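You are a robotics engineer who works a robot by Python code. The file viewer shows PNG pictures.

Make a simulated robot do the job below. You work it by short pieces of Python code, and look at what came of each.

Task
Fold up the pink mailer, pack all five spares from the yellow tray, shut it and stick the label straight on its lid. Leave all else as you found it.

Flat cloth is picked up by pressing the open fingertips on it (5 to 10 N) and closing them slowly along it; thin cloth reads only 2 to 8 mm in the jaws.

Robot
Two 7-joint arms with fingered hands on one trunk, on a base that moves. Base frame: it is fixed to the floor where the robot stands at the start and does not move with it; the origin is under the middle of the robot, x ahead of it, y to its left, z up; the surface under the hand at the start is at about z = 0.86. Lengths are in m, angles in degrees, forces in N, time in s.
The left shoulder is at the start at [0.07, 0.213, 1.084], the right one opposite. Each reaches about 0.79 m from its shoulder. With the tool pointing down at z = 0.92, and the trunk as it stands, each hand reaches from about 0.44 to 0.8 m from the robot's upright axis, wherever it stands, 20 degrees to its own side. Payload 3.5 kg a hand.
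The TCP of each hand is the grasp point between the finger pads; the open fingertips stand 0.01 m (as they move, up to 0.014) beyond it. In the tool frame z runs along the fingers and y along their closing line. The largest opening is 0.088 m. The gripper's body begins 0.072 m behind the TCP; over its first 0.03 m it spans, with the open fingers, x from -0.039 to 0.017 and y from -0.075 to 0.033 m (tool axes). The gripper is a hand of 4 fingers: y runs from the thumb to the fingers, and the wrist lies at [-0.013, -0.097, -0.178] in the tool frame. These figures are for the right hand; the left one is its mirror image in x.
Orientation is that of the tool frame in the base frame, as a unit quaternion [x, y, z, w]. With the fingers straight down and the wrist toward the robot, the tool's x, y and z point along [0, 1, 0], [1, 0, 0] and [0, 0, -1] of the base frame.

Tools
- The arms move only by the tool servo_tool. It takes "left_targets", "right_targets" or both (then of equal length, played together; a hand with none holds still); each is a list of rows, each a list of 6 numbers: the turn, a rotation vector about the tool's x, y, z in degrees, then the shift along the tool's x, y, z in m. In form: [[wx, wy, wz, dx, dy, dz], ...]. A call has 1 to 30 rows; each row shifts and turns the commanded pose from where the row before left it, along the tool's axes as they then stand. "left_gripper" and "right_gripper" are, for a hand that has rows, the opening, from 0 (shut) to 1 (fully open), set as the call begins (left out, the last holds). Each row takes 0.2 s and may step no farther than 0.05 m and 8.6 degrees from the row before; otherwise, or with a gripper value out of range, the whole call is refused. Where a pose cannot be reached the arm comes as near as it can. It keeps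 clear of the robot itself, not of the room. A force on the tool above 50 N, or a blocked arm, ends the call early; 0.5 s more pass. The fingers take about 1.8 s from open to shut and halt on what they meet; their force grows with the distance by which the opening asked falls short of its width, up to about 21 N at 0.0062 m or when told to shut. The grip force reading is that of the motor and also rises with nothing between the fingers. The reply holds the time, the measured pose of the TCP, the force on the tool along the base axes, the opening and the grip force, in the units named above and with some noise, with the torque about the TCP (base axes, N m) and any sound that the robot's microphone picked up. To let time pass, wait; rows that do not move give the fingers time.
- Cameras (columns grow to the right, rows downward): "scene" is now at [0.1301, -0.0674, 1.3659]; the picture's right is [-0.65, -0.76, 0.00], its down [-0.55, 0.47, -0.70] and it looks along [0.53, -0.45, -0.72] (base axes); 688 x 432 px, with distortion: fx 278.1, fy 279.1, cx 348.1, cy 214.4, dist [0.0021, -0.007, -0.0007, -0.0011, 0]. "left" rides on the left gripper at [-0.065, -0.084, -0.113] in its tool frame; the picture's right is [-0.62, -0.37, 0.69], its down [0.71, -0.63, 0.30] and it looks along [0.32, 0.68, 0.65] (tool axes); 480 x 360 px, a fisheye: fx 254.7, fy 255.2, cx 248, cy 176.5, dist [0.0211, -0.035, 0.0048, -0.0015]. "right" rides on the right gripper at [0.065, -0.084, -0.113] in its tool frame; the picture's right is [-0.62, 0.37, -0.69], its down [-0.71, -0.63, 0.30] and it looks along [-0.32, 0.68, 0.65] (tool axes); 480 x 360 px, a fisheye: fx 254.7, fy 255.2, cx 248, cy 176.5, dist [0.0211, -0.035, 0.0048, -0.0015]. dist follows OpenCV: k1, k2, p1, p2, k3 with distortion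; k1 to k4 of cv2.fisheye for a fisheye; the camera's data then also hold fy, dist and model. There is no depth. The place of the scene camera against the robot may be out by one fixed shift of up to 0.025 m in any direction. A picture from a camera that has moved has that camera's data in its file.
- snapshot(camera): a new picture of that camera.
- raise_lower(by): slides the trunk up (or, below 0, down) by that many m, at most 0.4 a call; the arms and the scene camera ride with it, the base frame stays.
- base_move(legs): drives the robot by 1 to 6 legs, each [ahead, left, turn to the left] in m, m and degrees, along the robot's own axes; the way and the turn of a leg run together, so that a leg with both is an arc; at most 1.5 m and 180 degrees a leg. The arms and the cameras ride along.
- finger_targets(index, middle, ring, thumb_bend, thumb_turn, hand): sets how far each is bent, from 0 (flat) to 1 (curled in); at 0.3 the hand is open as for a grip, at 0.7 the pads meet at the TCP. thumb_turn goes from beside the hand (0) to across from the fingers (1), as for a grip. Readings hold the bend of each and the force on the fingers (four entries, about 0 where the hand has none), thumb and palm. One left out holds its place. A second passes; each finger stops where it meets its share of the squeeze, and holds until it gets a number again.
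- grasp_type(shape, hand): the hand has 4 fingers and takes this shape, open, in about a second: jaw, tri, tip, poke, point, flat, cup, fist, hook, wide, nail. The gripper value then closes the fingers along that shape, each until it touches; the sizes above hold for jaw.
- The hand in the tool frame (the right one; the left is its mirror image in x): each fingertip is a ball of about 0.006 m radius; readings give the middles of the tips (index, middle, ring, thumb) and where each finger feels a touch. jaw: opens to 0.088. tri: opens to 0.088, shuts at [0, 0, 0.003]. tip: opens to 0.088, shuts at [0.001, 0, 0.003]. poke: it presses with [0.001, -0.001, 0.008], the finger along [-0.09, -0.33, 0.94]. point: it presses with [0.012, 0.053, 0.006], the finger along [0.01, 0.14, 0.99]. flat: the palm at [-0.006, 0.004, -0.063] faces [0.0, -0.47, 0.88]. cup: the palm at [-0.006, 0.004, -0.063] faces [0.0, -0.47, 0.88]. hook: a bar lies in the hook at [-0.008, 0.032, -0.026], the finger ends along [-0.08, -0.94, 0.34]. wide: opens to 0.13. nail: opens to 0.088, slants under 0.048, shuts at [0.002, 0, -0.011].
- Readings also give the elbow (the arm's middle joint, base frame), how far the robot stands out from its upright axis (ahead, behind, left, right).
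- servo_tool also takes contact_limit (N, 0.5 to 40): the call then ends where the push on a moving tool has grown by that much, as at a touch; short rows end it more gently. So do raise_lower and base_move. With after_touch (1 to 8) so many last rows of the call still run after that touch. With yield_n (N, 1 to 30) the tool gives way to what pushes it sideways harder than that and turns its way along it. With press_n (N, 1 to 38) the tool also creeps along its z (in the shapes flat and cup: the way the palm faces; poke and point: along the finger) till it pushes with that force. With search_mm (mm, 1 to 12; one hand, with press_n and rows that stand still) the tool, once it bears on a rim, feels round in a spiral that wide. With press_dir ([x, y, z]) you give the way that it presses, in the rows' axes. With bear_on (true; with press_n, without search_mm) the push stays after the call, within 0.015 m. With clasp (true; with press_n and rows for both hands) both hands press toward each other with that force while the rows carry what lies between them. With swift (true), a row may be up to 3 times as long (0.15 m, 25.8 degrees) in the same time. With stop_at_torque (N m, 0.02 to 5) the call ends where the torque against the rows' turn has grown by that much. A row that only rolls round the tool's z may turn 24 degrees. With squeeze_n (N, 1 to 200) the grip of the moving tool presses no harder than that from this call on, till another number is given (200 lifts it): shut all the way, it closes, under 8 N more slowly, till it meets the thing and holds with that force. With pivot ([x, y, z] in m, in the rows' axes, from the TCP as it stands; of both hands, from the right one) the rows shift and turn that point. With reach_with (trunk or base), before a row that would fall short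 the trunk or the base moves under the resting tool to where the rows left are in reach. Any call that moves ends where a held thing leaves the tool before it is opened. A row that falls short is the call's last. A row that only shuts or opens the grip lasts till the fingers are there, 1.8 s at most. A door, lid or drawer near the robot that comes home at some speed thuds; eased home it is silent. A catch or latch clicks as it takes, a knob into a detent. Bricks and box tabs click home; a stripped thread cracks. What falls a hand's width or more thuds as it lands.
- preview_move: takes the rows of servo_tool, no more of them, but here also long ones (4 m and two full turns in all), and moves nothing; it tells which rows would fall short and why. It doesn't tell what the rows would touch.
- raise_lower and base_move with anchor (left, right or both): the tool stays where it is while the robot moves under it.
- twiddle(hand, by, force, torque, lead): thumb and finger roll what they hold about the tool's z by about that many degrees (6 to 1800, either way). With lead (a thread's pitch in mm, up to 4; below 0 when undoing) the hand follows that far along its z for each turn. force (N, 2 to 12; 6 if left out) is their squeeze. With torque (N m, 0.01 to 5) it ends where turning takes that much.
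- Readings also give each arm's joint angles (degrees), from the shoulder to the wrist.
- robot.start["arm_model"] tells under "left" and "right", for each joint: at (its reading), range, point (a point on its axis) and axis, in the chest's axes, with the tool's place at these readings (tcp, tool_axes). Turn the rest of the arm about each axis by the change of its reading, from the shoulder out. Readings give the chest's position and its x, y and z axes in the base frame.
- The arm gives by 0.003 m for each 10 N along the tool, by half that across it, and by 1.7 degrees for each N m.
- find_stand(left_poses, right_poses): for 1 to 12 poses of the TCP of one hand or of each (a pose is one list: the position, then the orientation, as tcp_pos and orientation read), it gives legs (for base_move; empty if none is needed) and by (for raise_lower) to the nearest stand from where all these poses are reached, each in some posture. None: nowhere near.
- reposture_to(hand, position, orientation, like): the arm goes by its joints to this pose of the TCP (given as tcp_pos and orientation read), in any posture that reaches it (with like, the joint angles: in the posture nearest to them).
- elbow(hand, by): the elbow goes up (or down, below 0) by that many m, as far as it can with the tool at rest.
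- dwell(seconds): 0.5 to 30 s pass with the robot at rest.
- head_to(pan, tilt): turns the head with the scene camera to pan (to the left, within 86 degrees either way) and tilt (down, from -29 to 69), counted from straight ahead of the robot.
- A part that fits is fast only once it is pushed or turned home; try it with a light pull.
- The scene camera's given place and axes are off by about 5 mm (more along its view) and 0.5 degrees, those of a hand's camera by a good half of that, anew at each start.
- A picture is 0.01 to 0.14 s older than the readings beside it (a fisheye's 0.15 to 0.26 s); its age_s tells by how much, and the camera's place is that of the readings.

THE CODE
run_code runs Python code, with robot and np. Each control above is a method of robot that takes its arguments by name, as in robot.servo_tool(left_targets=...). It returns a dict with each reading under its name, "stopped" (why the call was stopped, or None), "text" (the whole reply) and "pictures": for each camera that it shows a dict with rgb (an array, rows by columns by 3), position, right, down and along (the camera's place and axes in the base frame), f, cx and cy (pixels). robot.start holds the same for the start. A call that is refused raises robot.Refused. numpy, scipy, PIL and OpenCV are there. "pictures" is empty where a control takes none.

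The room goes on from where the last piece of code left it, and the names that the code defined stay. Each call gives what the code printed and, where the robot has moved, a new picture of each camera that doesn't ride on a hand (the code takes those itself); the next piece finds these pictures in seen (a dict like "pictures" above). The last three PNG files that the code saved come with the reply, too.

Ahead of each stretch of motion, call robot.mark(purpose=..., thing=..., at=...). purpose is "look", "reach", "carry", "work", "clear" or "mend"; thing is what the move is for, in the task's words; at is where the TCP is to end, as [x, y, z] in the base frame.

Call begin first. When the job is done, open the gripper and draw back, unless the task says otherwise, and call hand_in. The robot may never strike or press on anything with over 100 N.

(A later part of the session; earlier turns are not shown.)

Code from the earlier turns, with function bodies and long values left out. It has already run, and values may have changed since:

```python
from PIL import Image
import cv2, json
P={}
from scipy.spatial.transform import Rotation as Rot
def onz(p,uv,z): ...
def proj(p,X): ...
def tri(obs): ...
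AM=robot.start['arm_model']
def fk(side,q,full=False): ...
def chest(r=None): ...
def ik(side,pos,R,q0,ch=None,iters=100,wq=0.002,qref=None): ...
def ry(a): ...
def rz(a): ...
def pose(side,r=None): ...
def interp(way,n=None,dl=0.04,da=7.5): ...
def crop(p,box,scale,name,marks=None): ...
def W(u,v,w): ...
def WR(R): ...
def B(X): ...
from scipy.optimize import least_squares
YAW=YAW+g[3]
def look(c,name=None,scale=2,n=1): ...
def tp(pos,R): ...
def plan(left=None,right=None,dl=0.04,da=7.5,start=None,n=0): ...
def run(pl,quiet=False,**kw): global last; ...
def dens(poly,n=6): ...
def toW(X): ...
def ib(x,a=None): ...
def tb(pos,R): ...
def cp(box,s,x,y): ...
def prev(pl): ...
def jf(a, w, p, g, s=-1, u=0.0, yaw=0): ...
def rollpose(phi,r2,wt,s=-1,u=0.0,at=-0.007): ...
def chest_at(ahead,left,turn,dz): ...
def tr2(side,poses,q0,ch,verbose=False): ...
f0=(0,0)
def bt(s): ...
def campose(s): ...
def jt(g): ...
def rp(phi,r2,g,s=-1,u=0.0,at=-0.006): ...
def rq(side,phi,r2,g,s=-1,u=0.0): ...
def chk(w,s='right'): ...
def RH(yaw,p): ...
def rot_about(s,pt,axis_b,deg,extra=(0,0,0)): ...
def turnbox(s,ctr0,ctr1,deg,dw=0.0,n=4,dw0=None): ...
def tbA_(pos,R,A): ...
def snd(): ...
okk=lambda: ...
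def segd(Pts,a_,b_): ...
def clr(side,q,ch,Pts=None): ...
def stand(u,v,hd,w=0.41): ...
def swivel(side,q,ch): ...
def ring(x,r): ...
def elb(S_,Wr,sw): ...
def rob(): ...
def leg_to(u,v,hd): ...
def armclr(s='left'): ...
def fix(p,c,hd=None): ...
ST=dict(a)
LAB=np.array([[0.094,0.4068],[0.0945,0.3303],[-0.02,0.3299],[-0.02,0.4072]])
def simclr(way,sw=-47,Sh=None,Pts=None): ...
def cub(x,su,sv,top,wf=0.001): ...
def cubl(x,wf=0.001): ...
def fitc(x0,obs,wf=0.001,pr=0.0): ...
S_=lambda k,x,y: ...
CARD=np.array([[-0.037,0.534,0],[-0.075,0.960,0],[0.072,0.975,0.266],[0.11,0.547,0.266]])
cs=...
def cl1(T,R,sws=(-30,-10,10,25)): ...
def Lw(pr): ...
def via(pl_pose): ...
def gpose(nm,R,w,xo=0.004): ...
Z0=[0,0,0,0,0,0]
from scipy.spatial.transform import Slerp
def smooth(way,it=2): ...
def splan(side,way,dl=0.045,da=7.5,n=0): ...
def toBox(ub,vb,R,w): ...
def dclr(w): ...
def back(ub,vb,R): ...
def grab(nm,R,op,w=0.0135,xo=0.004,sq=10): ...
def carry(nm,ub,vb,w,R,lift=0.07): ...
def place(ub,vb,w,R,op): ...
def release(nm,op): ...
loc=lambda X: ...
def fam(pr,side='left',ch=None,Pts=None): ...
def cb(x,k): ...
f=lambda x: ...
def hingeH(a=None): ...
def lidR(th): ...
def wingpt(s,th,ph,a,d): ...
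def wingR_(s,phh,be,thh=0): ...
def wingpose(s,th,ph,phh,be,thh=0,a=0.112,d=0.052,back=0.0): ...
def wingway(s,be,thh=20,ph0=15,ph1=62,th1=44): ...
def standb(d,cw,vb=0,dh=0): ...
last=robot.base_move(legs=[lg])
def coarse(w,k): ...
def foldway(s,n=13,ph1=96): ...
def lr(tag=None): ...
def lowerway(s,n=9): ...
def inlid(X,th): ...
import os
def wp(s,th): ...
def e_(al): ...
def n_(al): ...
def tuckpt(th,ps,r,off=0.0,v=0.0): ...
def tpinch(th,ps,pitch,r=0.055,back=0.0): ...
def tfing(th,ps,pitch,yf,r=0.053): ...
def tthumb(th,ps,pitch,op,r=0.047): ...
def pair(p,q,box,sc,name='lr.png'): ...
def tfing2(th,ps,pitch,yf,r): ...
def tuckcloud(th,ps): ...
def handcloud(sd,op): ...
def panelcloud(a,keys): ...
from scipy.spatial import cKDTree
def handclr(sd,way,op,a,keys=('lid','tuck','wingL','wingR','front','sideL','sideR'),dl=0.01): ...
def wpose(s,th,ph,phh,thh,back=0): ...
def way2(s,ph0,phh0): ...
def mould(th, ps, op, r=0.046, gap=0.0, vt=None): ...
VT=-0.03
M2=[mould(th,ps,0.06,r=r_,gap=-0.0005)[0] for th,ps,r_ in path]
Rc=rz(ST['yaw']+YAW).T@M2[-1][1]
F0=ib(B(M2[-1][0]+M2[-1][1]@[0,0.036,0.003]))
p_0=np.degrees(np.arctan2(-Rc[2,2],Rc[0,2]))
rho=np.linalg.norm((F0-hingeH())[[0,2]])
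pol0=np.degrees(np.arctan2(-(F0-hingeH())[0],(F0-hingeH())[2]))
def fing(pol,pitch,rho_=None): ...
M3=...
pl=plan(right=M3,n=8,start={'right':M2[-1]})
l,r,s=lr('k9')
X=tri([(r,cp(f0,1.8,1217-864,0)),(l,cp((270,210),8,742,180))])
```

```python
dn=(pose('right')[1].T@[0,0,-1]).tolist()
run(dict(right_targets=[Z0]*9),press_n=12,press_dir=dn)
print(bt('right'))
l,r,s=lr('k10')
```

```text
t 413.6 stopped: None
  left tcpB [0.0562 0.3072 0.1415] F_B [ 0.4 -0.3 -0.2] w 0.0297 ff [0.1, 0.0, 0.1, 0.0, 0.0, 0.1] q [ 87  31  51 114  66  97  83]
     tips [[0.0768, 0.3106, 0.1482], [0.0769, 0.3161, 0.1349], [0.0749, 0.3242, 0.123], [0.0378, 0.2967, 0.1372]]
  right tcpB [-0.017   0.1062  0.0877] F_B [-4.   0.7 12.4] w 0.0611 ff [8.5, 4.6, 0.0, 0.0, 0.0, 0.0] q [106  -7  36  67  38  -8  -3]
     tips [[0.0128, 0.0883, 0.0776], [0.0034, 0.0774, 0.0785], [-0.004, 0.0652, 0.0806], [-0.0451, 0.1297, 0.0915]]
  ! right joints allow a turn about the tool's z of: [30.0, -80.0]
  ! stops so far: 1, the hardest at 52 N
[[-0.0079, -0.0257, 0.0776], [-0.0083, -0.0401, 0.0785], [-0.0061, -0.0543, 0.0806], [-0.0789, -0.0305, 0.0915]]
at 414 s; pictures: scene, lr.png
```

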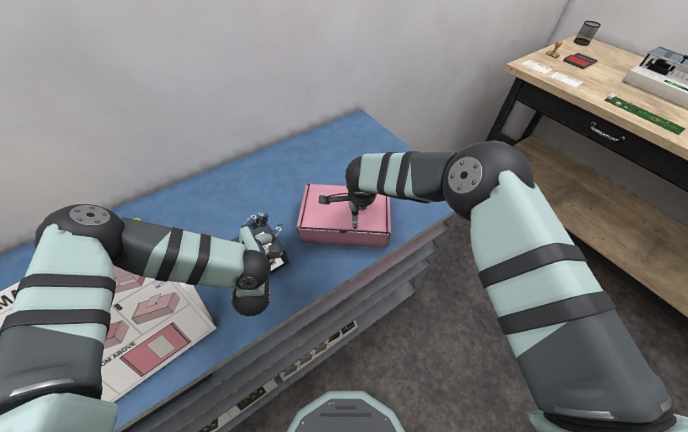

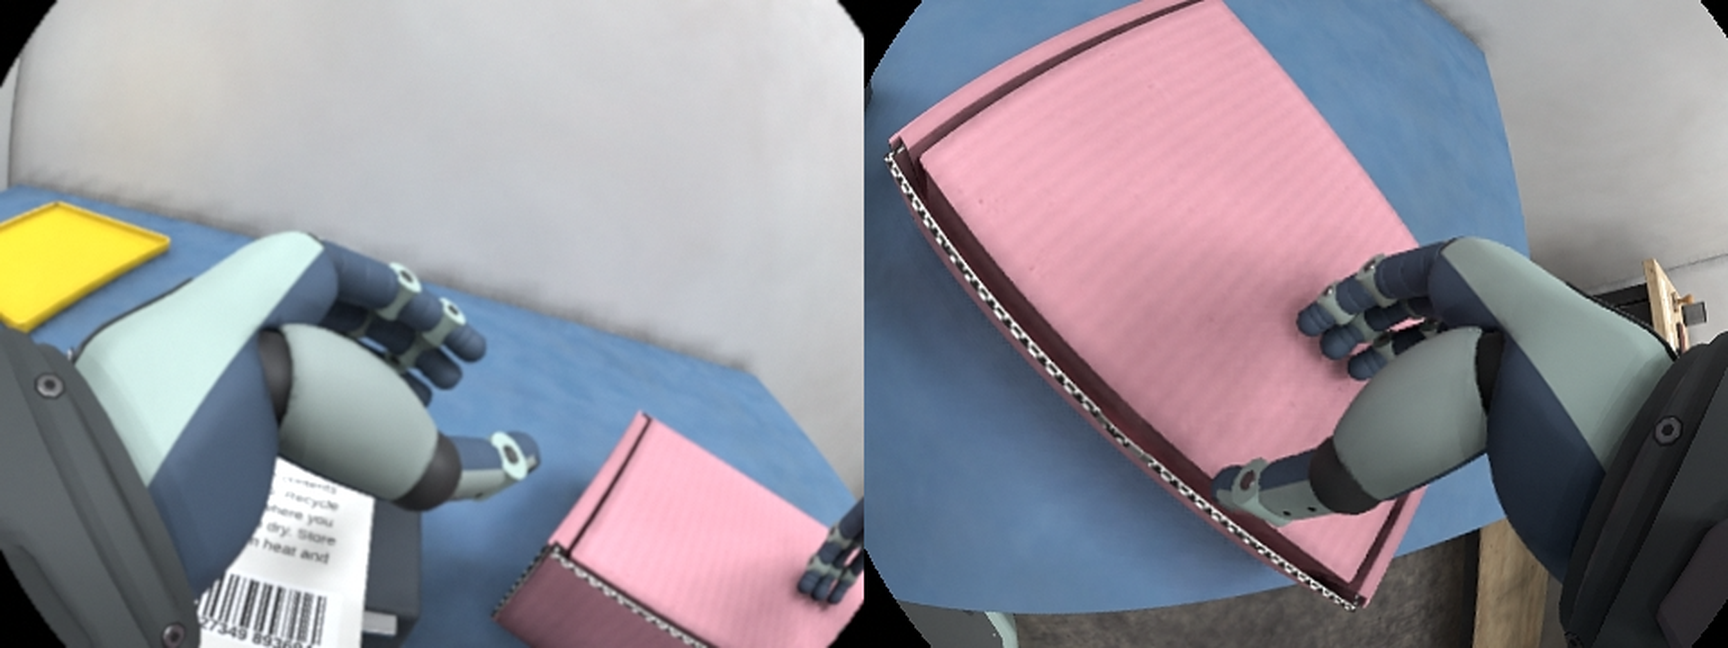

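```python
print(np.round(CARD,3))
C_=np.array(CARD); Cw=toW(C_) if abs(C_[:,2]).max()<0.5 else C_
best=[]
for k,p in P.items():
    try:
        uv=proj(p,Cw[:4]); H_,W_=p['rgb'].shape[:2]
        fr=((Cw[:4]-p['position'])@np.array(p['along']))>0.05
        ins=(uv[:,0]>0)&(uv[:,0]<W_)&(uv[:,1]>0)&(uv[:,1]<H_)&fr
        if ins.sum()>=3: best.append((round(cv2.contourArea(cv2.convexHull(uv.astype(np.float32)))),int(ins.sum()),k))
    except Exception as e: pass
print(sorted(best)[::-1][:10])
```

```text
[[-0.037  0.534  0.   ]
 [-0.075  0.96   0.   ]
 [ 0.072  0.975  0.266]
 [ 0.11   0.547  0.266]]
[(36716, 3, 'l3'), (25090, 4, 'left'), (21160, 4, 's3'), (17943, 4, 's3b'), (17849, 4, 's2'), (3447, 4, 'l14'), (2994, 4, 'r0.png'), (1912, 4, 'r1'), (1908, 4, 'r32'), (1786, 4, 'r33')]
at 414 s; pictures: none, as the robot has not moved
```

```python
def rect(p,Wd=1100,Hd=780):
    a_,b_=np.meshgrid(np.linspace(0,1,Wd),np.linspace(0,1,Hd))
    TL,TR,BR,BL=Cw[2],Cw[3],Cw[0],Cw[1]
    X=(TL[None,None]*(1-a_[...,None])+TR[None,None]*a_[...,None])*(1-b_[...,None])+(BL[None,None]*(1-a_[...,None])+BR[None,None]*a_[...,None])*b_[...,None]
    uv=proj(p,X.reshape(-1,3)).reshape(Hd,Wd,2).astype(np.float32)
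    return cv2.remap(p['rgb'],uv[...,0],uv[...,1],cv2.INTER_CUBIC)
Image.fromarray(rect(P['l3'])).save('c1.png'); Image.fromarray(rect(P['s3'])).save('c2.png')
s=look('scene',None,n=4); Image.fromarray(rect(P['k7s'])).save('c3.png')
```

```text
at 414 s; pictures: c1.png, c2.png, c3.png
```

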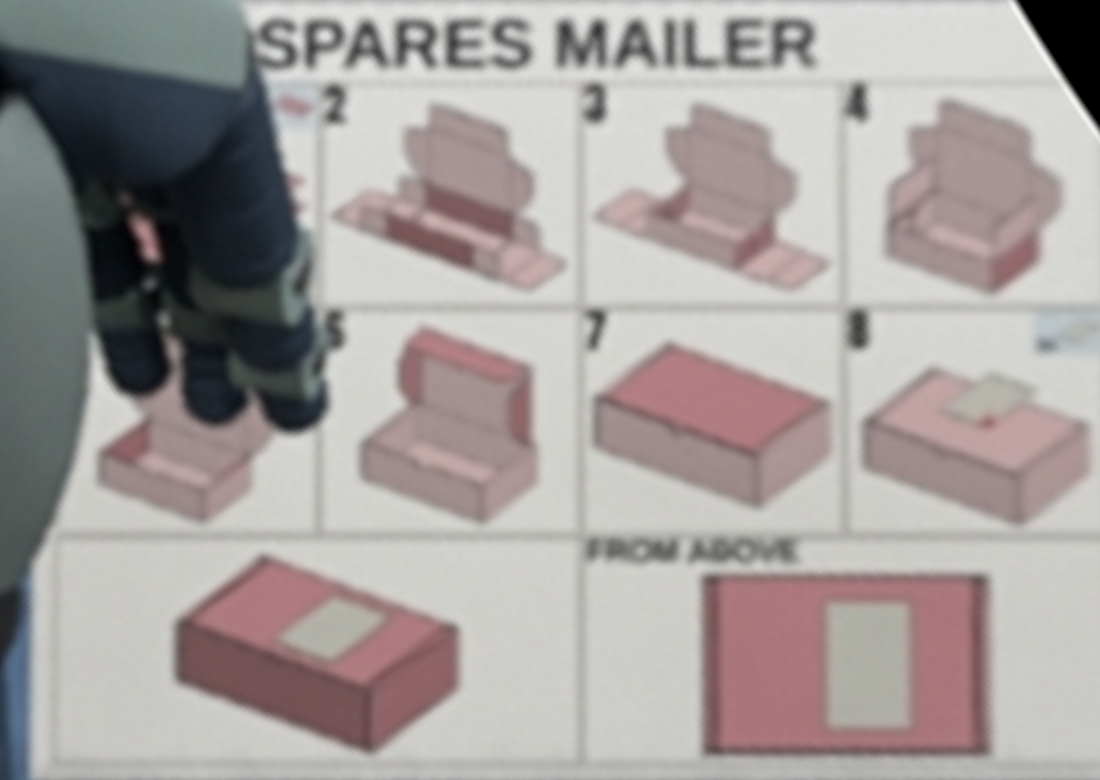

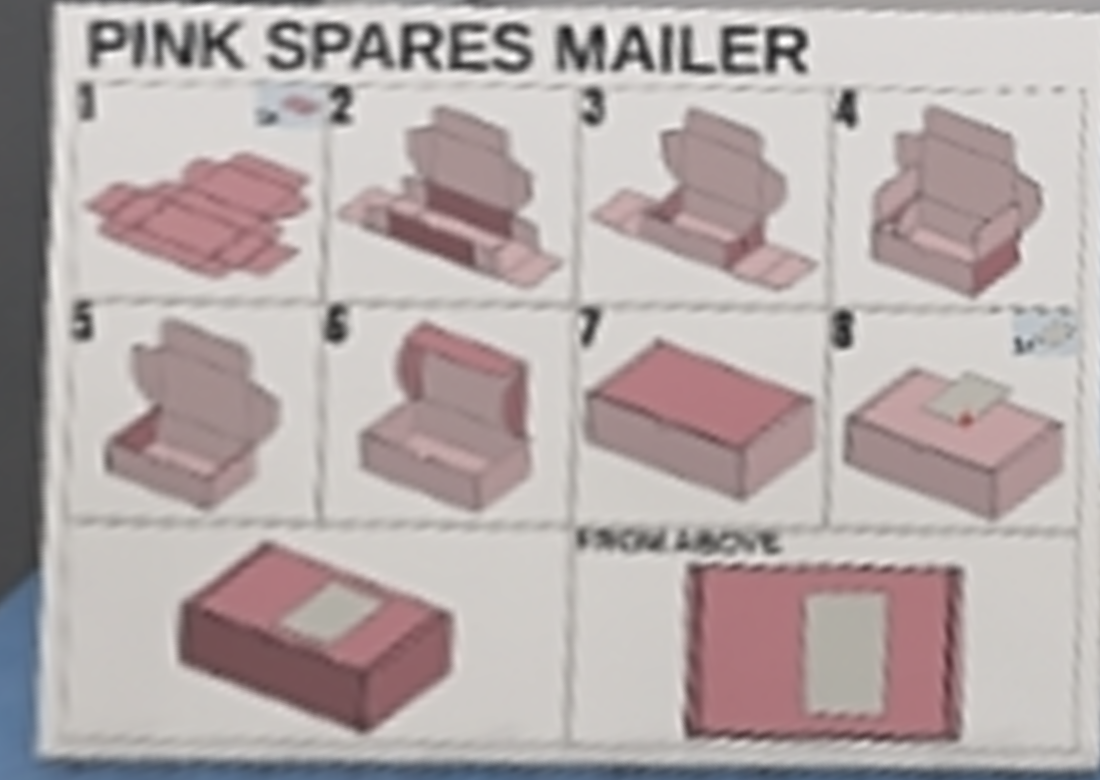

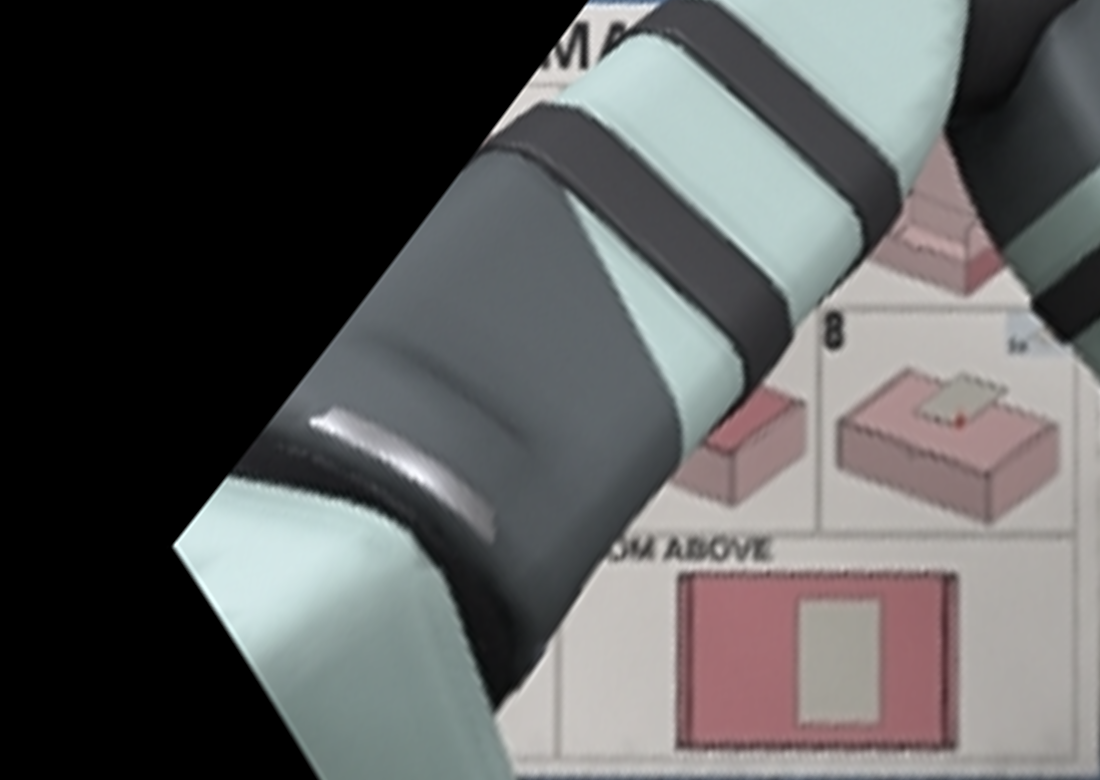

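```python
ST.update(u=0.0347,v=0.1028,yaw=-39.6,lid=92.3,tuck=88,wingL=88,wingR=88)
ch=chest()
for yw,pt in [(0,20),(-15,20),(-30,20),(-15,25)]:
    print('--',yw,pt); fam(tp((-0.008,0.3685,0.078),RH(yw,pt)))
print('place'); fam(tb((-0.04,-0.02,0.088),RH(0,28))); print('place -15'); fam(tb((-0.04,-0.02,0.088),RH(-15,28)))
```

```text
-- 0 20
-- -15 20
   -160 [-3, 16, 123, 92, -82, -13, -166] [0.19, 0.148, 0.114, 0.204]
-- -30 20
   -128 [4, 32, 109, 96, -82, -7, -154] [0.145, 0.11, 0.09, 0.168]
-- -15 25
   -160 [-2, 18, 122, 97, -82, -6, -170] [0.184, 0.153, 0.115, 0.208]
place
   -136 [38, 2, 87, 58, -72, 23, -140] [0.147, 0.157, 0.274, 0.352]
   -120 [43, 2, 77, 56, -75, 31, -135] [0.145, 0.155, 0.274, 0.352]
   -112 [48, 1, 66, 55, -78, 41, -129] [0.146, 0.156, 0.274, 0.352]
   -88 [56, -2, 45, 53, -80, 59, -117] [0.157, 0.167, 0.273, 0.352]
   -80 [59, -3, 39, 53, -80, 65, -113] [0.163, 0.173, 0.273, 0.352]
   -72 [63, -5, 30, 54, -78, 74, -106] [0.174, 0.184, 0.273, 0.352]
   -40 [81, -11, 21, 73, -17, 93, -40] [0.224, 0.234, 0.274, 0.352]
   -32 [82, -12, 28, 74, 15, 93, -15] [0.231, 0.241, 0.274, 0.352]
   -16 [76, -21, 28, 60, 67, 86, 34] [0.265, 0.264, 0.274, 0.352]
place -15
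   -120 [39, 14, 90, 69, -58, 12, -134] [0.11, 0.117, 0.228, 0.304]
   -112 [44, 14, 81, 67, -62, 17, -128] [0.108, 0.116, 0.228, 0.305]
   -104 [52, 12, 65, 65, -68, 28, -120] [0.109, 0.119, 0.228, 0.305]
   -96 [53, 11, 62, 64, -70, 30, -118] [0.11, 0.12, 0.228, 0.305]
   -80 [60, 8, 46, 62, -74, 42, -109] [0.122, 0.132, 0.228, 0.305]
   -72 [64, 4, 35, 61, -76, 50, -103] [0.134, 0.144, 0.228, 0.305]
   -64 [66, 3, 31, 61, -76, 54, -100] [0.141, 0.151, 0.228, 0.305]
   -40 [74, -6, 10, 62, -74, 73, -82] [0.182, 0.191, 0.228, 0.305]
   -8 [87, -19, 3, 77, -12, 89, -16] [0.261, 0.228, 0.228, 0.305]
at 414 s; pictures: none, as the robot has not moved
```

```python
def bestq(pr,ch,side='left',n=12,seed=0):
    rg=np.array(AM[side]['range']); rs=np.random.RandomState(seed); best=None
    for i in range(n):
        q0=rg[:,0]+(rg[:,1]-rg[:,0])*rs.uniform(0.15,0.85,7)
        q,e,ea=ik(side,pr[0],pr[1],q0,ch,wq=0.002,iters=50,qref=rg.mean(1))
        if e<0.002 and ea<1:
            m=np.min(np.minimum(q-rg[:,0],rg[:,1]-q))
            if best is None or m>best[0]: best=(round(m),q.round().astype(int).tolist(),round(swivel(side,q,ch)),clr(side,q,ch)[:2].round(3).tolist())
    return best
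r0=rob()
for cw in (0.41,0.27,0.15):
    ch=stand(r0[0],r0[1],r0[2],cw)
    for yw in (-15,-35,-50,-65):
        print(cw,yw,'pick',bestq(tp((-0.008,0.3685,0.078),RH(yw,20)),ch),'place',bestq(tb((-0.04,-0.02,0.088),RH(yw,28)),ch))
```

```text
0.41 -15 pick (2, [-2, 16, 123, 92, -82, -12, -165], -161, [0.19, 0.148]) place (10, [61, 7, 44, 62, -74, 43, -107], -80, [0.125, 0.135])
0.41 -35 pick (2, [7, 36, 104, 96, -82, -6, -150], -120, [0.133, 0.097]) place (11, [68, 7, 25, 56, -73, 32, -83], -56, [0.125, 0.13])
0.41 -50 pick (2, [20, 46, 87, 94, -82, -7, -134], -91, [0.105, 0.057]) place (15, [62, 11, 39, 40, -69, 1, -75], -75, [0.111, 0.106])
0.41 -65 pick (2, [33, 50, 71, 88, -82, -13, -118], -72, [0.09, 0.015]) place (25, [51, 10, 87, 27, -41, -53, -93], -122, [0.118, 0.102])
0.27 -15 pick None place (9, [114, -14, 16, 101, 2, 86, -7], -10, [0.246, 0.226])
0.27 -35 pick None place (21, [90, 21, 38, 91, -63, 30, -96], -61, [0.054, 0.064])
0.27 -50 pick (2, [40, 62, 73, 129, -82, 5, -151], -84, [0.029, 0.039]) place (23, [90, 22, 36, 81, -61, 10, -83], -57, [0.052, 0.058])
0.27 -65 pick (10, [160, 127, -17, 126, -22, -13, -140], -113, [0.103, 0.015]) place (15, [87, 18, 32, 60, -69, -8, -66], -57, [0.056, 0.061])
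0.15 -15 pick None place (33, [120, 10, 31, 109, -42, 71, -71], -41, [0.116, 0.126])
0.15 -35 pick None place (37, [110, 27, 41, 104, -47, 35, -86], -59, [0.037, 0.045])
0.15 -50 pick None place (36, [108, 29, 41, 95, -48, 11, -79], -59, [0.029, 0.03])
0.15 -65 pick (3, [5, 0, -139, 141, 67, 8, -131], 179, [0.175, 0.015]) place (28, [105, 25, 38, 78, -56, -9, -66], -57, [0.025, 0.027])
at 414 s; pictures: none, as the robot has not moved
```

```python
for cw in (0.41,0.31):
    ch=stand(r0[0],r0[1],r0[2],cw)
    for yw in (0,15,30):
        print(cw,yw,'pick',bestq(tp((-0.008,0.3685,0.078),RH(yw,20)),ch,'right'),'place',bestq(tb((-0.04,-0.02,0.088),RH(yw,28)),ch,'right'))
    for yw,pt in ((-35,60),(-50,60),(-60,55)):
        print(cw,'press',yw,pt,bestq(tb((0.04,-0.015,0.08),RH(yw,pt)),ch,'left'))
```

```text
0.41 0 pick (2, [43, -12, 44, 49, -82, 27, -120], 108, [0.429, 0.207]) place (16, [80, -7, 32, 75, 10, 96, -22], 40, [0.502, 0.297])
0.41 15 pick (8, [49, -6, 43, 53, -76, 15, -108], 96, [0.458, 0.239]) place (9, [87, -14, 11, 80, 3, 92, -8], 14, [0.49, 0.348])
0.41 30 pick (9, [52, -7, 38, 43, -75, 2, -90], 90, [0.462, 0.268]) place (8, [68, 10, 29, 63, -76, 41, -94], 60, [0.564, 0.399])
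0.41 press -35 60 (20, [90, -3, 13, 54, -27, 18, -37], -25, [0.2, 0.2])
0.41 press -50 60 (22, [78, -1, 14, 28, -40, -6, -39], -48, [0.167, 0.169])
0.41 press -60 55 None
0.31 0 pick (2, [55, -4, 56, 82, -82, 29, -141], 104, [0.438, 0.207]) place (17, [94, 2, 42, 94, 13, 98, -29], 47, [0.53, 0.297])
0.31 15 pick (9, [65, 0, 47, 84, -75, 23, -122], 87, [0.474, 0.239]) place (14, [106, -9, 20, 98, 7, 91, -9], 17, [0.506, 0.348])
0.31 30 pick (14, [71, 2, 42, 79, -70, 10, -104], 76, [0.493, 0.268]) place (12, [81, 21, 39, 89, -72, 39, -107], 65, [0.584, 0.399])
0.31 press -35 60 (26, [107, 3, 22, 70, -20, 15, -41], -29, [0.173, 0.178])
0.31 press -50 60 (26, [100, 3, 17, 54, -36, -3, -43], -31, [0.153, 0.158])
0.31 press -60 55 (27, [87, 4, 22, 30, -49, -19, -41], -56, [0.121, 0.129])
at 414 s; pictures: none, as the robot has not moved
```

```python
FL=lambda yw,pt: RH(yw,pt)@rz(180)
ch=chest()
for yw in (0,15,30,45):
    print('R thumb below p32',yw,bestq(tp((-0.008,0.3685,0.078),RH(yw,32)),ch,'right'),'place',bestq(tb((-0.04,-0.02,0.088),RH(yw,33)),ch,'right'))
for sd,yws in (('left',(0,-20,-40)),('right',(0,20))):
    for yw in yws:
        print(sd,'thumb on top',yw,bestq(tp((-0.008,0.3685,0.078),FL(yw,15)),ch,sd),'place',bestq(tb((-0.04,-0.02,0.088),FL(yw,22)),ch,sd))
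```

```text
R thumb below p32 0 (4, [59, -12, 33, 69, -80, 50, -118], 83, [0.444, 0.219]) place (19, [82, -4, 35, 79, 11, 93, -24], 44, [0.518, 0.302])
R thumb below p32 15 (13, [65, -7, 32, 72, -71, 34, -106], 74, [0.478, 0.251]) place (16, [80, -5, 10, 74, -68, 80, -78], 36, [0.52, 0.353])
R thumb below p32 30 (17, [68, -5, 30, 66, -67, 16, -93], 66, [0.493, 0.278]) place (12, [73, 11, 26, 71, -72, 45, -92], 54, [0.577, 0.403])
R thumb below p32 45 (15, [66, -7, 25, 49, -69, -1, -76], 64, [0.481, 0.301]) place (15, [73, 15, 27, 64, -69, 24, -83], 53, [0.594, 0.45])
left thumb on top 0 (4, [55, 33, 76, 115, -61, 111, 66], -105, [0.073, 0.083]) place (21, [81, 1, 82, 68, 63, 33, 148], -73, [0.19, 0.2])
left thumb on top -20 (14, [47, 41, 80, 123, -70, 95, 39], -107, [0.072, 0.082]) place (33, [83, 10, 77, 77, 51, 24, 128], -71, [0.153, 0.163])
left thumb on top -40 (15, [84, 49, 62, 129, 46, 58, 149], -68, [0.098, 0.107]) place (38, [87, 15, 70, 78, 40, 9, 108], -66, [0.143, 0.153])
right thumb on top 0 (18, [44, -5, 109, 87, 46, 67, 89], 130, [0.459, 0.217]) place (15, [82, 3, 80, 70, 65, 33, 157], 70, [0.548, 0.334])
right thumb on top 20 (24, [71, 1, 82, 89, 42, 34, 104], 89, [0.519, 0.248]) place (31, [84, 14, 77, 81, 53, 27, 135], 71, [0.6, 0.377])
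at 414 s; pictures: none, as the robot has not moved
```

```python
RLab=FL(-35,18)
gLab=tp(np.array([-0.007,0.3685,0.077])-RLab@[0,0,0.003],RLab)
preLab=(gLab[0]-gLab[1][:,2]*0.05,gLab[1])
pL,RLw=pose('left'); ms=Slerp([0,1],Rot.from_matrix([RLw,gLab[1]]))
wl=smooth([(pL,RLw),(W(0.0,0.355,0.15),ms(0.45).as_matrix()),(W(-0.06,0.405,0.125),ms(0.9).as_matrix()),preLab])
pR,RRw=pose('right')
hovR=tb((0.035,-0.10,0.135),RH(50,62))
wr=smooth([(pR,RRw),(pR+[0,0,0.045],RRw),hovR])
pl=plan(left=wl[1:],right=wr[1:],dl=0.04)
H=handcloud('left',0.034); lab=np.array([[u_,v_,0.077] for u_ in np.linspace(-0.02,0.125,30) for v_ in np.linspace(0.305,0.425,25) if u_>0.005 or 0.328<v_<0.409]); T_l=cKDTree(lab)
print([round(float((T_l.query(B(p_+H[:,:3]@R_.T))[0]-H[:,3]).min()),3) for p_,R_ in interp(wl,dl=0.02)])
wo,mg,qs=tr2('left',interp(wl+[gLab],dl=0.03),last['left_joint angles'],chest()); print(wo,mg,qs[-1],np.min([clr('left',q,chest()) for q in qs],0).round(3))
prev(pl); prev(plan(left=wl[1:]+[gLab],dl=0.04))
```

```text
[0.037, 0.036, 0.035, 0.034, 0.033, 0.032, 0.03, 0.027, 0.026, 0.028, 0.031, 0.031, 0.031, 0.029, 0.023]
4.6735572093128726 2.000000000000014 [ 14  32 123 126 -82  88 -18] [0.073 0.083 0.106 0.086]
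15 rows: ['every row is in reach']
16 rows: ['every row is in reach']
at 414 s; pictures: scene
```

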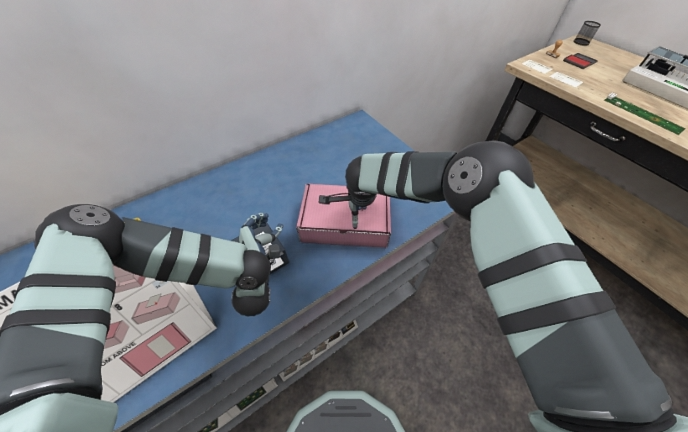

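```python
for yw in (-35,-45):
    R_=FL(yw,18); g_=np.array([-0.007,0.3685,0.077])
    print(yw,'pre'); fam(tp(g_-R_[:,2]*0.05,R_)); print('grasp'); fam(tp(g_,R_))
```

```text
-35 pre
   -128 [10, 47, 120, 139, -46, 87, 25] [0.114, 0.124, 0.106, 0.113]
   -104 [44, 48, 76, 138, -82, 89, 18] [0.076, 0.086, 0.106, 0.113]
   -48 [92, 32, 55, 138, 76, 57, -161] [0.125, 0.134, 0.106, 0.113]
   -24 [109, 13, 30, 138, 50, 55, -156] [0.215, 0.197, 0.106, 0.113]
   -16 [114, 3, 22, 139, 39, 54, -153] [0.261, 0.197, 0.106, 0.113]
   -8 [116, -4, 16, 139, 31, 54, -152] [0.29, 0.197, 0.106, 0.113]
   8 [119, -19, 7, 139, 16, 53, -148] [0.334, 0.197, 0.106, 0.113]
   16 [119, -21, 5, 139, 14, 53, -148] [0.339, 0.197, 0.106, 0.113]
grasp
   -88 [61, 46, 96, 126, 77, 59, 161] [0.074, 0.084, 0.117, 0.087]
   -80 [66, 46, 90, 126, 75, 58, 162] [0.076, 0.086, 0.117, 0.087]
   -72 [80, 44, 71, 127, 65, 55, 167] [0.091, 0.101, 0.117, 0.087]
   -64 [87, 41, 62, 127, 61, 54, 170] [0.106, 0.115, 0.117, 0.087]
   -16 [115, 3, 16, 129, 23, 47, -168] [0.26, 0.169, 0.117, 0.087]
   0 [117, -9, 7, 129, 13, 46, -162] [0.301, 0.169, 0.117, 0.087]
   8 [117, -12, 5, 129, 10, 46, -160] [0.311, 0.169, 0.117, 0.087]
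   16 [117, -21, -1, 129, 3, 45, -156] [0.334, 0.169, 0.117, 0.087]
-45 pre
   -88 [56, 59, 99, 139, 67, 58, 144] [0.086, 0.096, 0.097, 0.09]
   -72 [79, 57, 70, 139, 54, 57, 147] [0.098, 0.108, 0.097, 0.09]
   -64 [91, 54, 56, 139, 47, 57, 148] [0.114, 0.123, 0.097, 0.09]
   -56 [101, 47, 41, 139, 37, 56, 150] [0.141, 0.142, 0.097, 0.09]
   -48 [106, 43, 34, 139, 32, 56, 152] [0.157, 0.15, 0.097, 0.09]
   -16 [117, 15, 8, 140, 2, 56, 159] [0.238, 0.173, 0.097, 0.09]
   -8 [118, 8, 3, 140, -5, 56, 160] [0.257, 0.174, 0.097, 0.09]
grasp
   -88 [52, 56, 104, 128, 59, 55, 130] [0.081, 0.091, 0.11, 0.072]
   -80 [70, 56, 82, 128, 51, 53, 135] [0.086, 0.096, 0.11, 0.072]
   -72 [80, 54, 69, 128, 46, 52, 138] [0.095, 0.105, 0.11, 0.072]
   -64 [94, 48, 51, 129, 37, 50, 143] [0.121, 0.122, 0.11, 0.072]
   -56 [95, 47, 49, 129, 36, 50, 143] [0.123, 0.123, 0.11, 0.072]
   -32 [111, 28, 23, 129, 18, 48, 155] [0.193, 0.149, 0.11, 0.072]
   -16 [115, 15, 12, 129, 7, 47, 161] [0.23, 0.15, 0.11, 0.072]
at 414 s; pictures: none, as the robot has not moved
```

```python
RLab=FL(-46,18)
gLab=tp(np.array([-0.007,0.3685,0.077])-RLab@[0,0,0.003],RLab)
preLab=tp(B(gLab[0])+[-0.036,0.018,0.007],RLab)
ms=Slerp([0,1],Rot.from_matrix([RLw,gLab[1]]))
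wl=smooth([(pL,RLw),(W(0.0,0.345,0.15),ms(0.45).as_matrix()),(W(-0.055,0.385,0.125),ms(0.9).as_matrix()),preLab])
print([round(float((T_l.query(B(p_+H[:,:3]@R_.T))[0]-H[:,3]).min()),3) for p_,R_ in interp(wl,dl=0.02)])
pl=plan(left=wl[1:],right=wr[1:],dl=0.04)
robot.mark(purpose='reach',thing='label',at=gLab[0].tolist())
if prev(pl): run(pl,left_gripper=0.034/0.13,right_gripper=0.06/0.088)
armclr()
l,r,s=lr('b1')
crop(l,(120,60,480,360),4,'p1.png',[toW(dens(np.array(LAB)))] if np.array(LAB).shape[1]==3 else None)
```

```text
[0.037, 0.036, 0.035, 0.034, 0.033, 0.032, 0.03, 0.028, 0.026, 0.027, 0.029, 0.028, 0.026, 0.021, 0.022]
15 rows: ['every row is in reach']
t 417.8 stopped: None
  left tcpB [-0.0436  0.3879  0.0857] F_B [-0.6  0.3 -0.2] w 0.0326 ff [0.0, 0.0, 0.1, 0.1, 0.1, 0.0] q [ -4  24 141 137 -78  85 -43]
     tips [[-0.0429, 0.394, 0.0638], [-0.0529, 0.3846, 0.0626], [-0.0647, 0.377, 0.0646], [-0.0358, 0.3805, 0.1074]]
  right tcpB [0.0004 0.0026 0.1279] F_B [ 0.4 -0.2 -0.1] w 0.0616 ff [0.0, 0.0, 0.1, 0.1, 0.0, 0.0] q [ 98  20  24  65 -33  -5 -58]
     tips [[0.0323, 0.0138, 0.1413], [0.034, -0.0005, 0.1417], [0.037, -0.0144, 0.1446], [-0.0303, -0.0029, 0.1083]]
  ! left joints allow a turn about the tool's z of: [0.0, 0.0]
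  ! right joints allow a turn about the tool's z of: [120.0, -40.0]
  ! stops so far: 1, the hardest at 52 N
rob [ -0.483   0.479 -36.303] chest w 0.412 elbow [-0.24   0.69   0.134] swivel -154 clear [0.173 0.173 0.109 0.093]
at 418 s; pictures: scene, lr.png, p1.png
```

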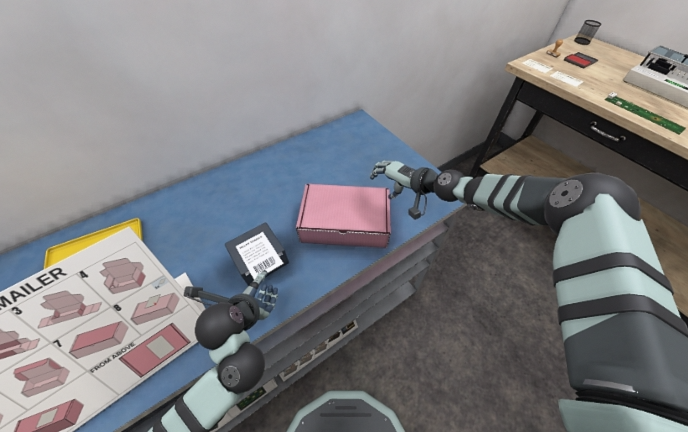

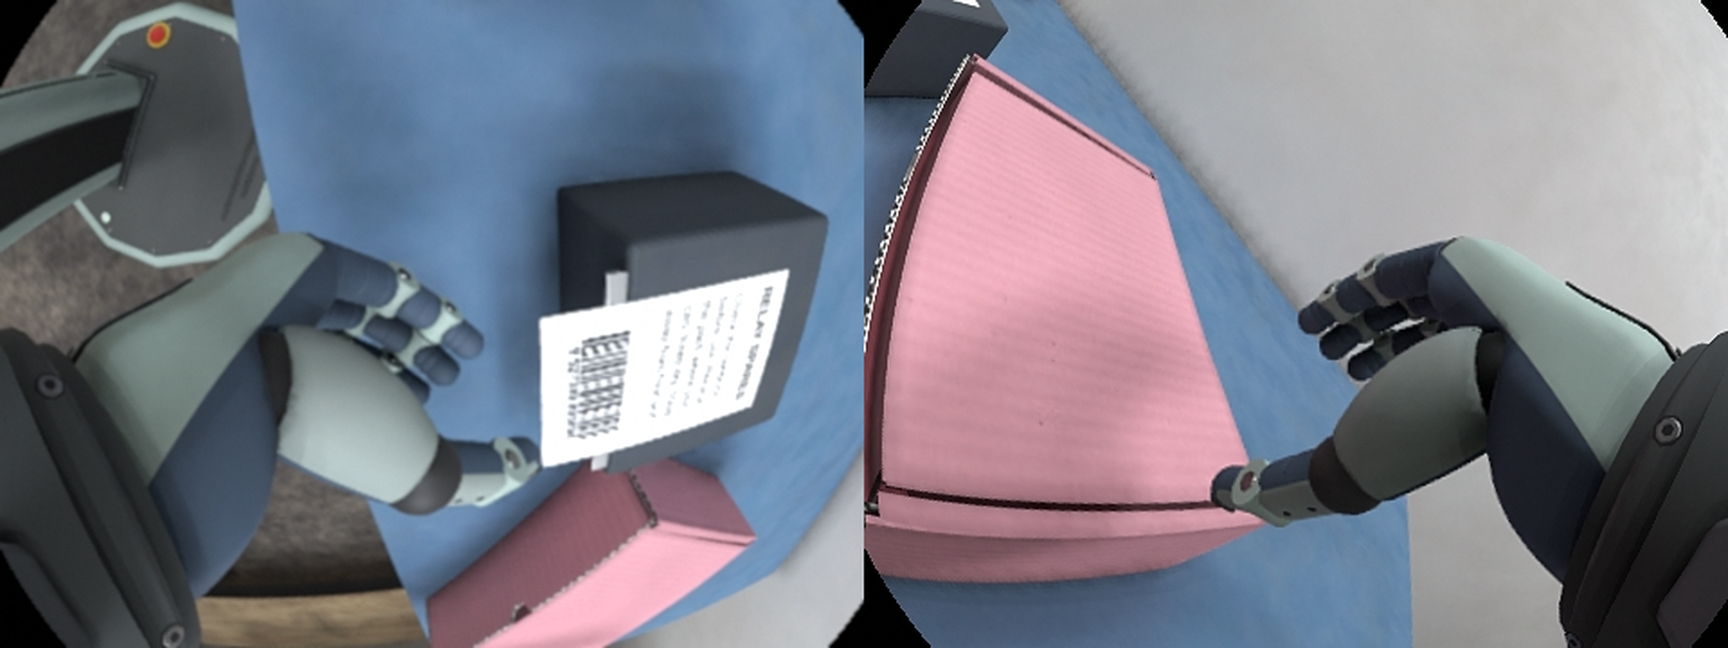

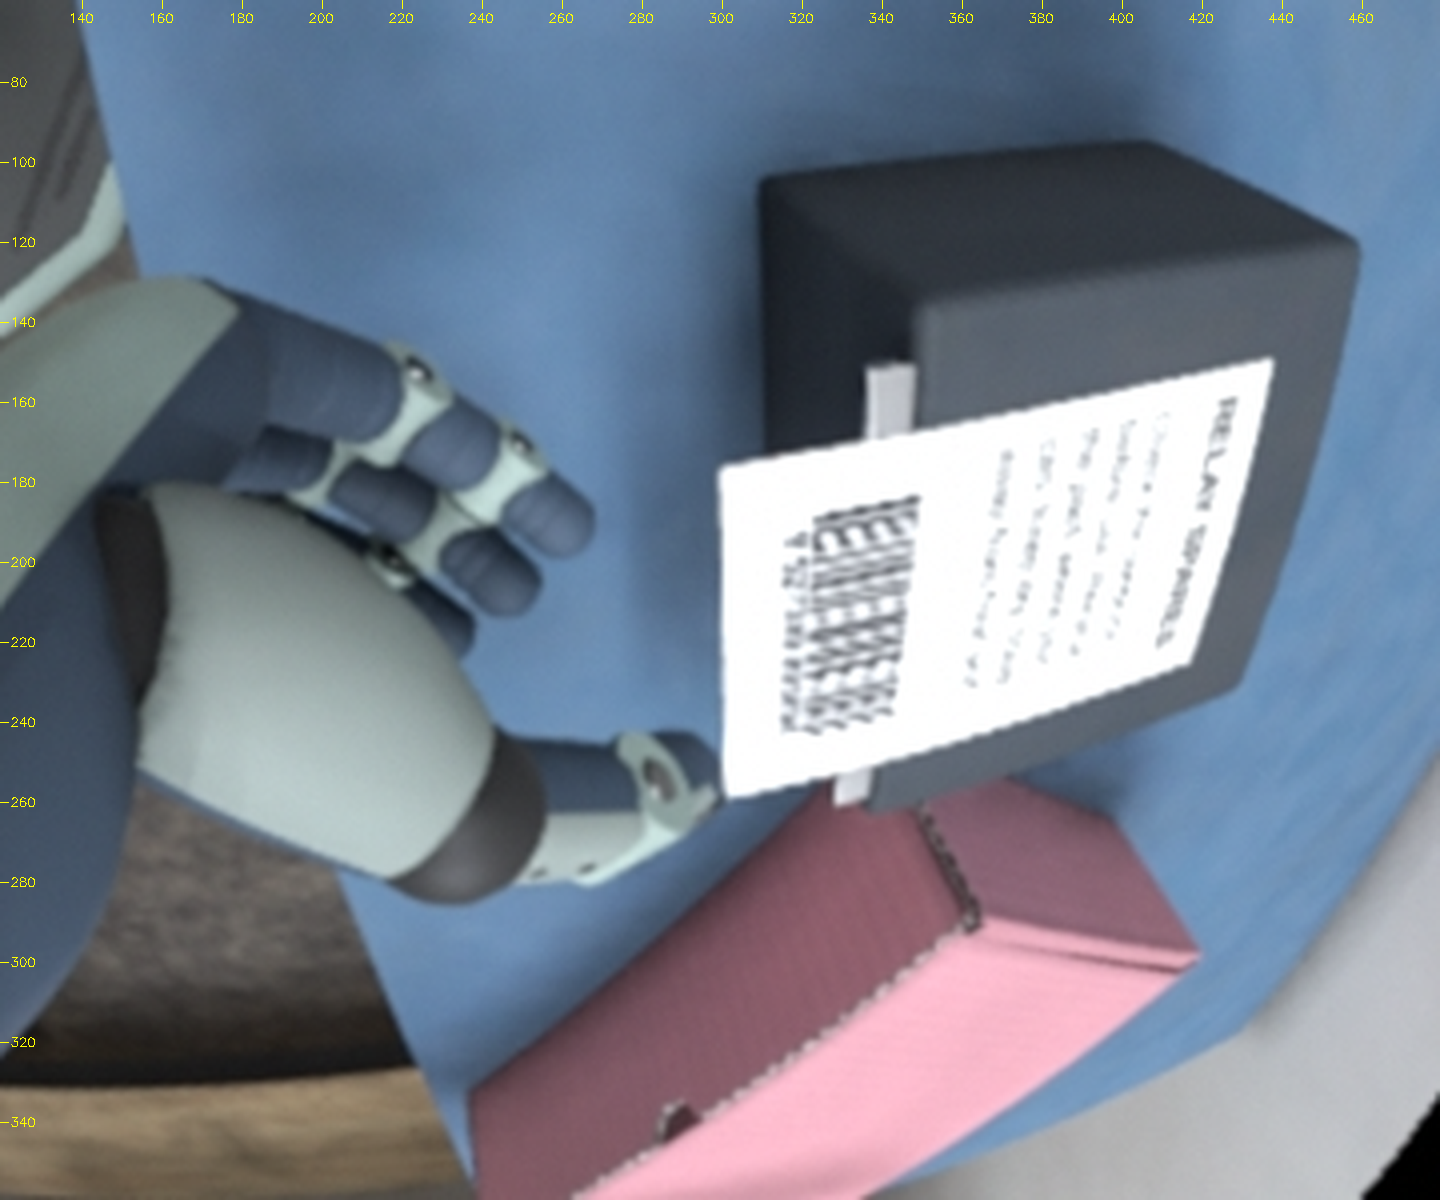

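```python
l=P['b1l']
OL=[(l,k,cp((120,60),4,x,y)) for k,x,y in [((-1,1),720,468),((1,1),1273,358),((1,-1),1190,663),((-1,-1),727,798)]]
OL+=[(P['s8b'],k,cp((220,100),5,x,y)) for k,x,y in [((-1,1),172,901),((-1,-1),319,818),((1,-1),215,660),((1,1),81,734)]]
OL+=[(P['k1l'],(1,-1),cp(f0,1.8,402,503))] if 0 else []
def labc(x,k,sz=(0.1143,0.0762)): return x[:3]+Rot.from_rotvec(x[3:6]).apply([k[0]*sz[0]/2,k[1]*sz[1]/2,0])
def fitlab(obs,x0,free_size=False,frame=lambda X:X):
    f=lambda x:np.concatenate([proj(p,toW(frame(labc(x,k,x[6:8] if free_size else (0.1143,0.0762)))))[0]-uv for p,k,uv in obs])
    x0=np.r_[x0[:6],0.1143,0.0762] if free_size else np.array(x0[:6])
    s=least_squares(f,x0,x_scale=([.001]*3+[.02]*3+[.001]*2)[:len(x0)]); print(s.x[:3].round(4),np.degrees(s.x[3:6]).round(1),s.x[6:].round(4),'res',s.fun.round(1)); return s.x
x0=np.array([0.037,0.3685,0.077,0,0,0]); xl=fitlab(OL,x0,True); xl2=fitlab(OL[:4],x0); xl3=fitlab(OL,x0)
for x_ in (xl,xl2,xl3): print(labc(x_,(-1,0)).round(4))
print('peel bar',[B(onz(l,cp((120,60),4,x,y),W(0,0,0.075)[2])).round(4) for x,y in [(868,368),(835,805),(915,365)]],'foot',B(onz(l,cp((120,60),4,760,180),W(0,0,-0.002)[2])).round(4))
```

```text
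[0.0357 0.3691 0.0752] [-0.  -0.6  0.3] [0.1113 0.0751] res [ 0.3 -0.1  0.5 -0.1  0.3 -0.  -0.1  0.2  1.   0.4 -0.1  0.2  0.7  1.1  0.7  0.7]
[0.0381 0.3659 0.0718] [-0.5 -0.5  0.1] [] res [ 0.1 -0.  -0.1  0.2  0.3 -0.2 -0.2  0.1]
[0.0374 0.3675 0.0735] [-0.1  0.1 -0.1] [] res [ 0.3 -0.4  0.9 -0.5  0.4 -0.5 -0.7  0.7  1.3  0.3  0.6  0.1  1.3  0.5  0.9  0. ]
[-0.0214  0.3688  0.0746]
[-0.019   0.3658  0.0713]
[-0.0198  0.3677  0.0735]
peel bar [array([[0.0029, 0.4186, 0.075 ]]), array([[0.0033, 0.321 , 0.075 ]]), array([[0.0107, 0.4177, 0.075 ]])] foot [[ 0.0143  0.4246 -0.002 ]]
at 418 s; pictures: none, as the robot has not moved
```

```python
gp=np.array([-0.0085,0.3685,0.0748])
gLab=tp(gp-RLab@[0,0,0.003],RLab)
lift=(gLab[0]+WR(np.eye(3))@[-0.015,0,0.035],gLab[1])
Rput=ry(11)@RLab
put=tb(np.array([-0.04,-0.0195,0.092]),Rput); hovL=(put[0]+[0,0,0.025],put[1])
print(robot.preview_move(**plan(left=[gLab],dl=0.015))['text'])
pp=plan(left=[gLab,lift,hovL,put],dl=0.04); print(robot.preview_move(**pp)['text'])
wo,mg,qs=tr2('left',interp([pose('left'),gLab,lift,hovL,put],dl=0.03),last['left_joint angles'],chest()); print(wo,mg); print(np.array(qs))
```

```text
left hand would fall short: row 3 (row 3: joint 3, 5 at its end (1 is at the shoulder); short by 0.013 m and 0.0 degrees; another posture of the arm reaches the last pose; with reach_with the robot looks for a place from which the rows are in reach)
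left fingertips at the last pose, as now bent (base frame): [[0.58, -0.144, 0.915], [0.568, -0.151, 0.915], [0.555, -0.155, 0.916], [0.583, -0.159, 0.96]]
left hand would fall short: row 1, 7, 8, 9 (row 1: joint 3, 5 at its end (1 is at the shoulder); short by 0.011 m and 0.0 degrees; another posture of the arm reaches the last pose; with reach_with the robot looks for a place from which the rows are in reach)
left fingertips at the last pose, as now bent (base frame): [[0.523, -0.394, 0.932], [0.509, -0.391, 0.934], [0.496, -0.387, 0.937], [0.521, -0.414, 0.975]]
49.66560579118638 2.000000000000014
[[  0  18 145 130 -82  87 -52]
 [  4  23 140 132 -82  90 -45]
 [ 12  30 130 133 -82  95 -35]
 [ 14  24 134 128 -82  99 -44]
 [ 17  17 138 122 -82 102 -53]
 [ 19  10 142 115 -79 104 -60]
 [ 23   4 145 108 -81 106 -69]
 [ 28   1 145  99 -82 109 -74]
 [ 33  -3 145  90 -82 111 -78]
 [ 39  -7 145  82 -82 112 -82]
 [ 43 -11 145  73 -82 113 -86]
 [ 42 -12 145  72 -82 110 -87]]
at 418 s; pictures: scene
```

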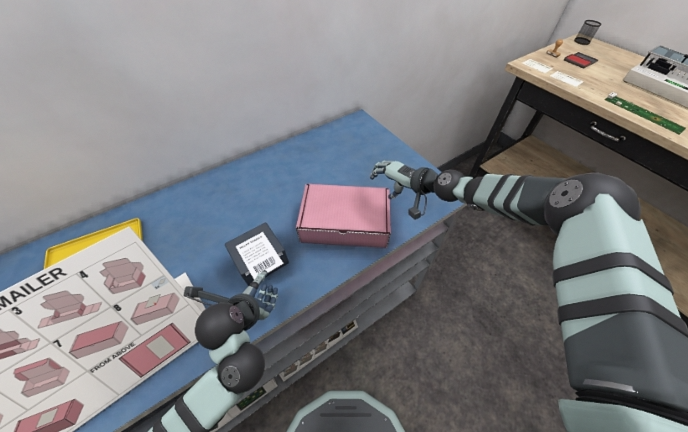

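```python
ch=chest(); q0=np.array(last['left_joint angles'])
disp=np.array([[u_,v_,w_] for u_ in np.linspace(0.003,0.125,20) for v_ in np.linspace(0.305,0.43,20) for w_ in (0.02,0.05,0.075)]+[[u_,v_,0.075] for u_ in (-0.02,-0.01) for v_ in np.linspace(0.33,0.407,12)]); T_d=cKDTree(disp); T_c=cKDTree(cs)
boxc=np.vstack(list(panelcloud(ST,['lid','front','sideL']).values())); T_b=cKDTree(boxc)
def sweep(qa,qb,n=21,verbose=False):
    H=handcloud('left',0.034); out=[]
    for t in np.linspace(0,1,n):
        q=qa+(qb-qa)*t; T,A=fk('left',q); p_=ch[0]+ch[1]@T; R_=ch[1]@A; X=B(p_+H[:,:3]@R_.T)
        over_=X[:,0]>-0.13-H[:,3]
        out.append(np.r_[B(p_),(T_d.query(X)[0]-H[:,3]).min(),(T_c.query(X)[0]-H[:,3]).min(),(T_b.query(X)[0]-H[:,3]).min(),(X[over_,2]-H[over_,3]).min() if over_.any() else 1,clr('left',q,ch)[:2].min()])
    out=np.array(out)
    if verbose: print(out[::2].round(3))
    print('min disp/card/box/table/arm-card',out[:,3:].min(0).round(3)); return out
for tgt in [preLab,tp(B(preLab[0])+[0,0,0.03],RLab)]:
    for like in ([79,57,70,139,54,57,147],[101,47,41,139,37,56,150],[56,59,99,139,67,58,144]):
        qb,e,ea=ik('left',*tgt,like,ch,wq=0.0005); print(qb.round(),round(e,4)); sweep(q0,qb,verbose=like[0]==79 and tgt is preLab)
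```

```text
[ 78.  55.  70. 137.  52.  58. 144.] 0.0
[[-0.044  0.389  0.087  0.019  0.103  0.154  0.057  0.173]
 [-0.038  0.34   0.13   0.028  0.134  0.124  0.095  0.145]
 [-0.046  0.298  0.167  0.066  0.17   0.117  0.128  0.121]
 [-0.065  0.265  0.193  0.101  0.201  0.127  0.151  0.102]
 [-0.088  0.243  0.204  0.129  0.222  0.137  0.16   0.088]
 [-0.11   0.233  0.2    0.143  0.232  0.141  0.156  0.078]
 [-0.123  0.237  0.182  0.141  0.228  0.14   0.139  0.073]
 [-0.124  0.254  0.156  0.125  0.21   0.138  0.115  0.072]
 [-0.109  0.286  0.126  0.094  0.179  0.139  0.089  0.075]
 [-0.082  0.331  0.101  0.053  0.14   0.146  0.068  0.081]
 [-0.045  0.389  0.085  0.021  0.103  0.154  0.055  0.093]]
min disp/card/box/table/arm-card [0.014 0.103 0.116 0.055 0.072]
[ 99.  45.  42. 138.  36.  57. 150.] 0.0
min disp/card/box/table/arm-card [0.019 0.103 0.119 0.055 0.072]
[ 54.  57.  98. 137.  64.  60. 140.] 0.0
min disp/card/box/table/arm-card [0.01  0.103 0.114 0.055 0.077]
[ 86.  52.  70. 142.  66.  54. 161.] 0.0
min disp/card/box/table/arm-card [0.016 0.103 0.118 0.057 0.071]
[106.  42.  42. 142.  45.  54. 163.] 0.0
min disp/card/box/table/arm-card [0.019 0.103 0.121 0.057 0.073]
[ 64.  54.  97. 142.  81.  55. 160.] 0.0
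min disp/card/box/table/arm-card [0.012 0.103 0.117 0.057 0.073]
at 418 s; pictures: none, as the robot has not moved
```

```python
p00=B(pose('left')[0])
for pos in ([-0.05,0.37,0.09],[-0.055,0.355,0.10],[-0.06,0.345,0.10],[-0.05,0.34,0.095]):
    tgt=tp(pos,RLab)
    for like in ([99,45,42,138,36,57,150],[110,35,25,138,20,56,154]):
        qb,e,ea=ik('left',*tgt,like,ch,wq=0.0005); print(pos,qb.round(),round(e,4),end=' '); o=sweep(q0,qb,n=41)
        d=np.array(pos)-p00; t=np.clip((o[:,:3]-p00)@d/(d@d),0,1); print('   dev',np.linalg.norm(o[:,:3]-p00-t[:,None]*d,axis=1).max().round(3))
```

```text
[-0.05, 0.37, 0.09] [100.  37.  44. 137.  44.  56. 163.] 0.0 min disp/card/box/table/arm-card [0.016 0.103 0.119 0.057 0.075]
   dev 0.263
[-0.05, 0.37, 0.09] [109.  25.  29. 137.  31.  55. 168.] 0.0 min disp/card/box/table/arm-card [0.018 0.103 0.121 0.054 0.083]
   dev 0.305
[-0.055, 0.355, 0.1] [ 87.  40.  65. 136.  67.  55. 170.] 0.0 min disp/card/box/table/arm-card [0.014 0.103 0.116 0.057 0.073]
   dev 0.234
[-0.055, 0.355, 0.1] [ 87.  40.  65. 136.  66.  55. 170.] 0.0 min disp/card/box/table/arm-card [0.014 0.103 0.116 0.057 0.073]
   dev 0.234
[-0.06, 0.345, 0.1] [ 71.  41.  86. 135.  82.  57. 170.] 0.0006 min disp/card/box/table/arm-card [0.013 0.103 0.114 0.057 0.071]
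   dev 0.2
[-0.06, 0.345, 0.1] [ 71.  41.  86. 135.  82.  57. 170.] 0.0006 min disp/card/box/table/arm-card [0.013 0.103 0.114 0.057 0.071]
   dev 0.2
[-0.05, 0.34, 0.095] [ 95.  34.  54. 133.  56.  53. 170.] 0.0 min disp/card/box/table/arm-card [0.015 0.103 0.116 0.057 0.077]
   dev 0.255
[-0.05, 0.34, 0.095] [ 95.  34.  54. 133.  56.  53. 170.] 0.0 min disp/card/box/table/arm-card [0.015 0.103 0.116 0.057 0.077]
   dev 0.255
at 418 s; pictures: none, as the robot has not moved
```

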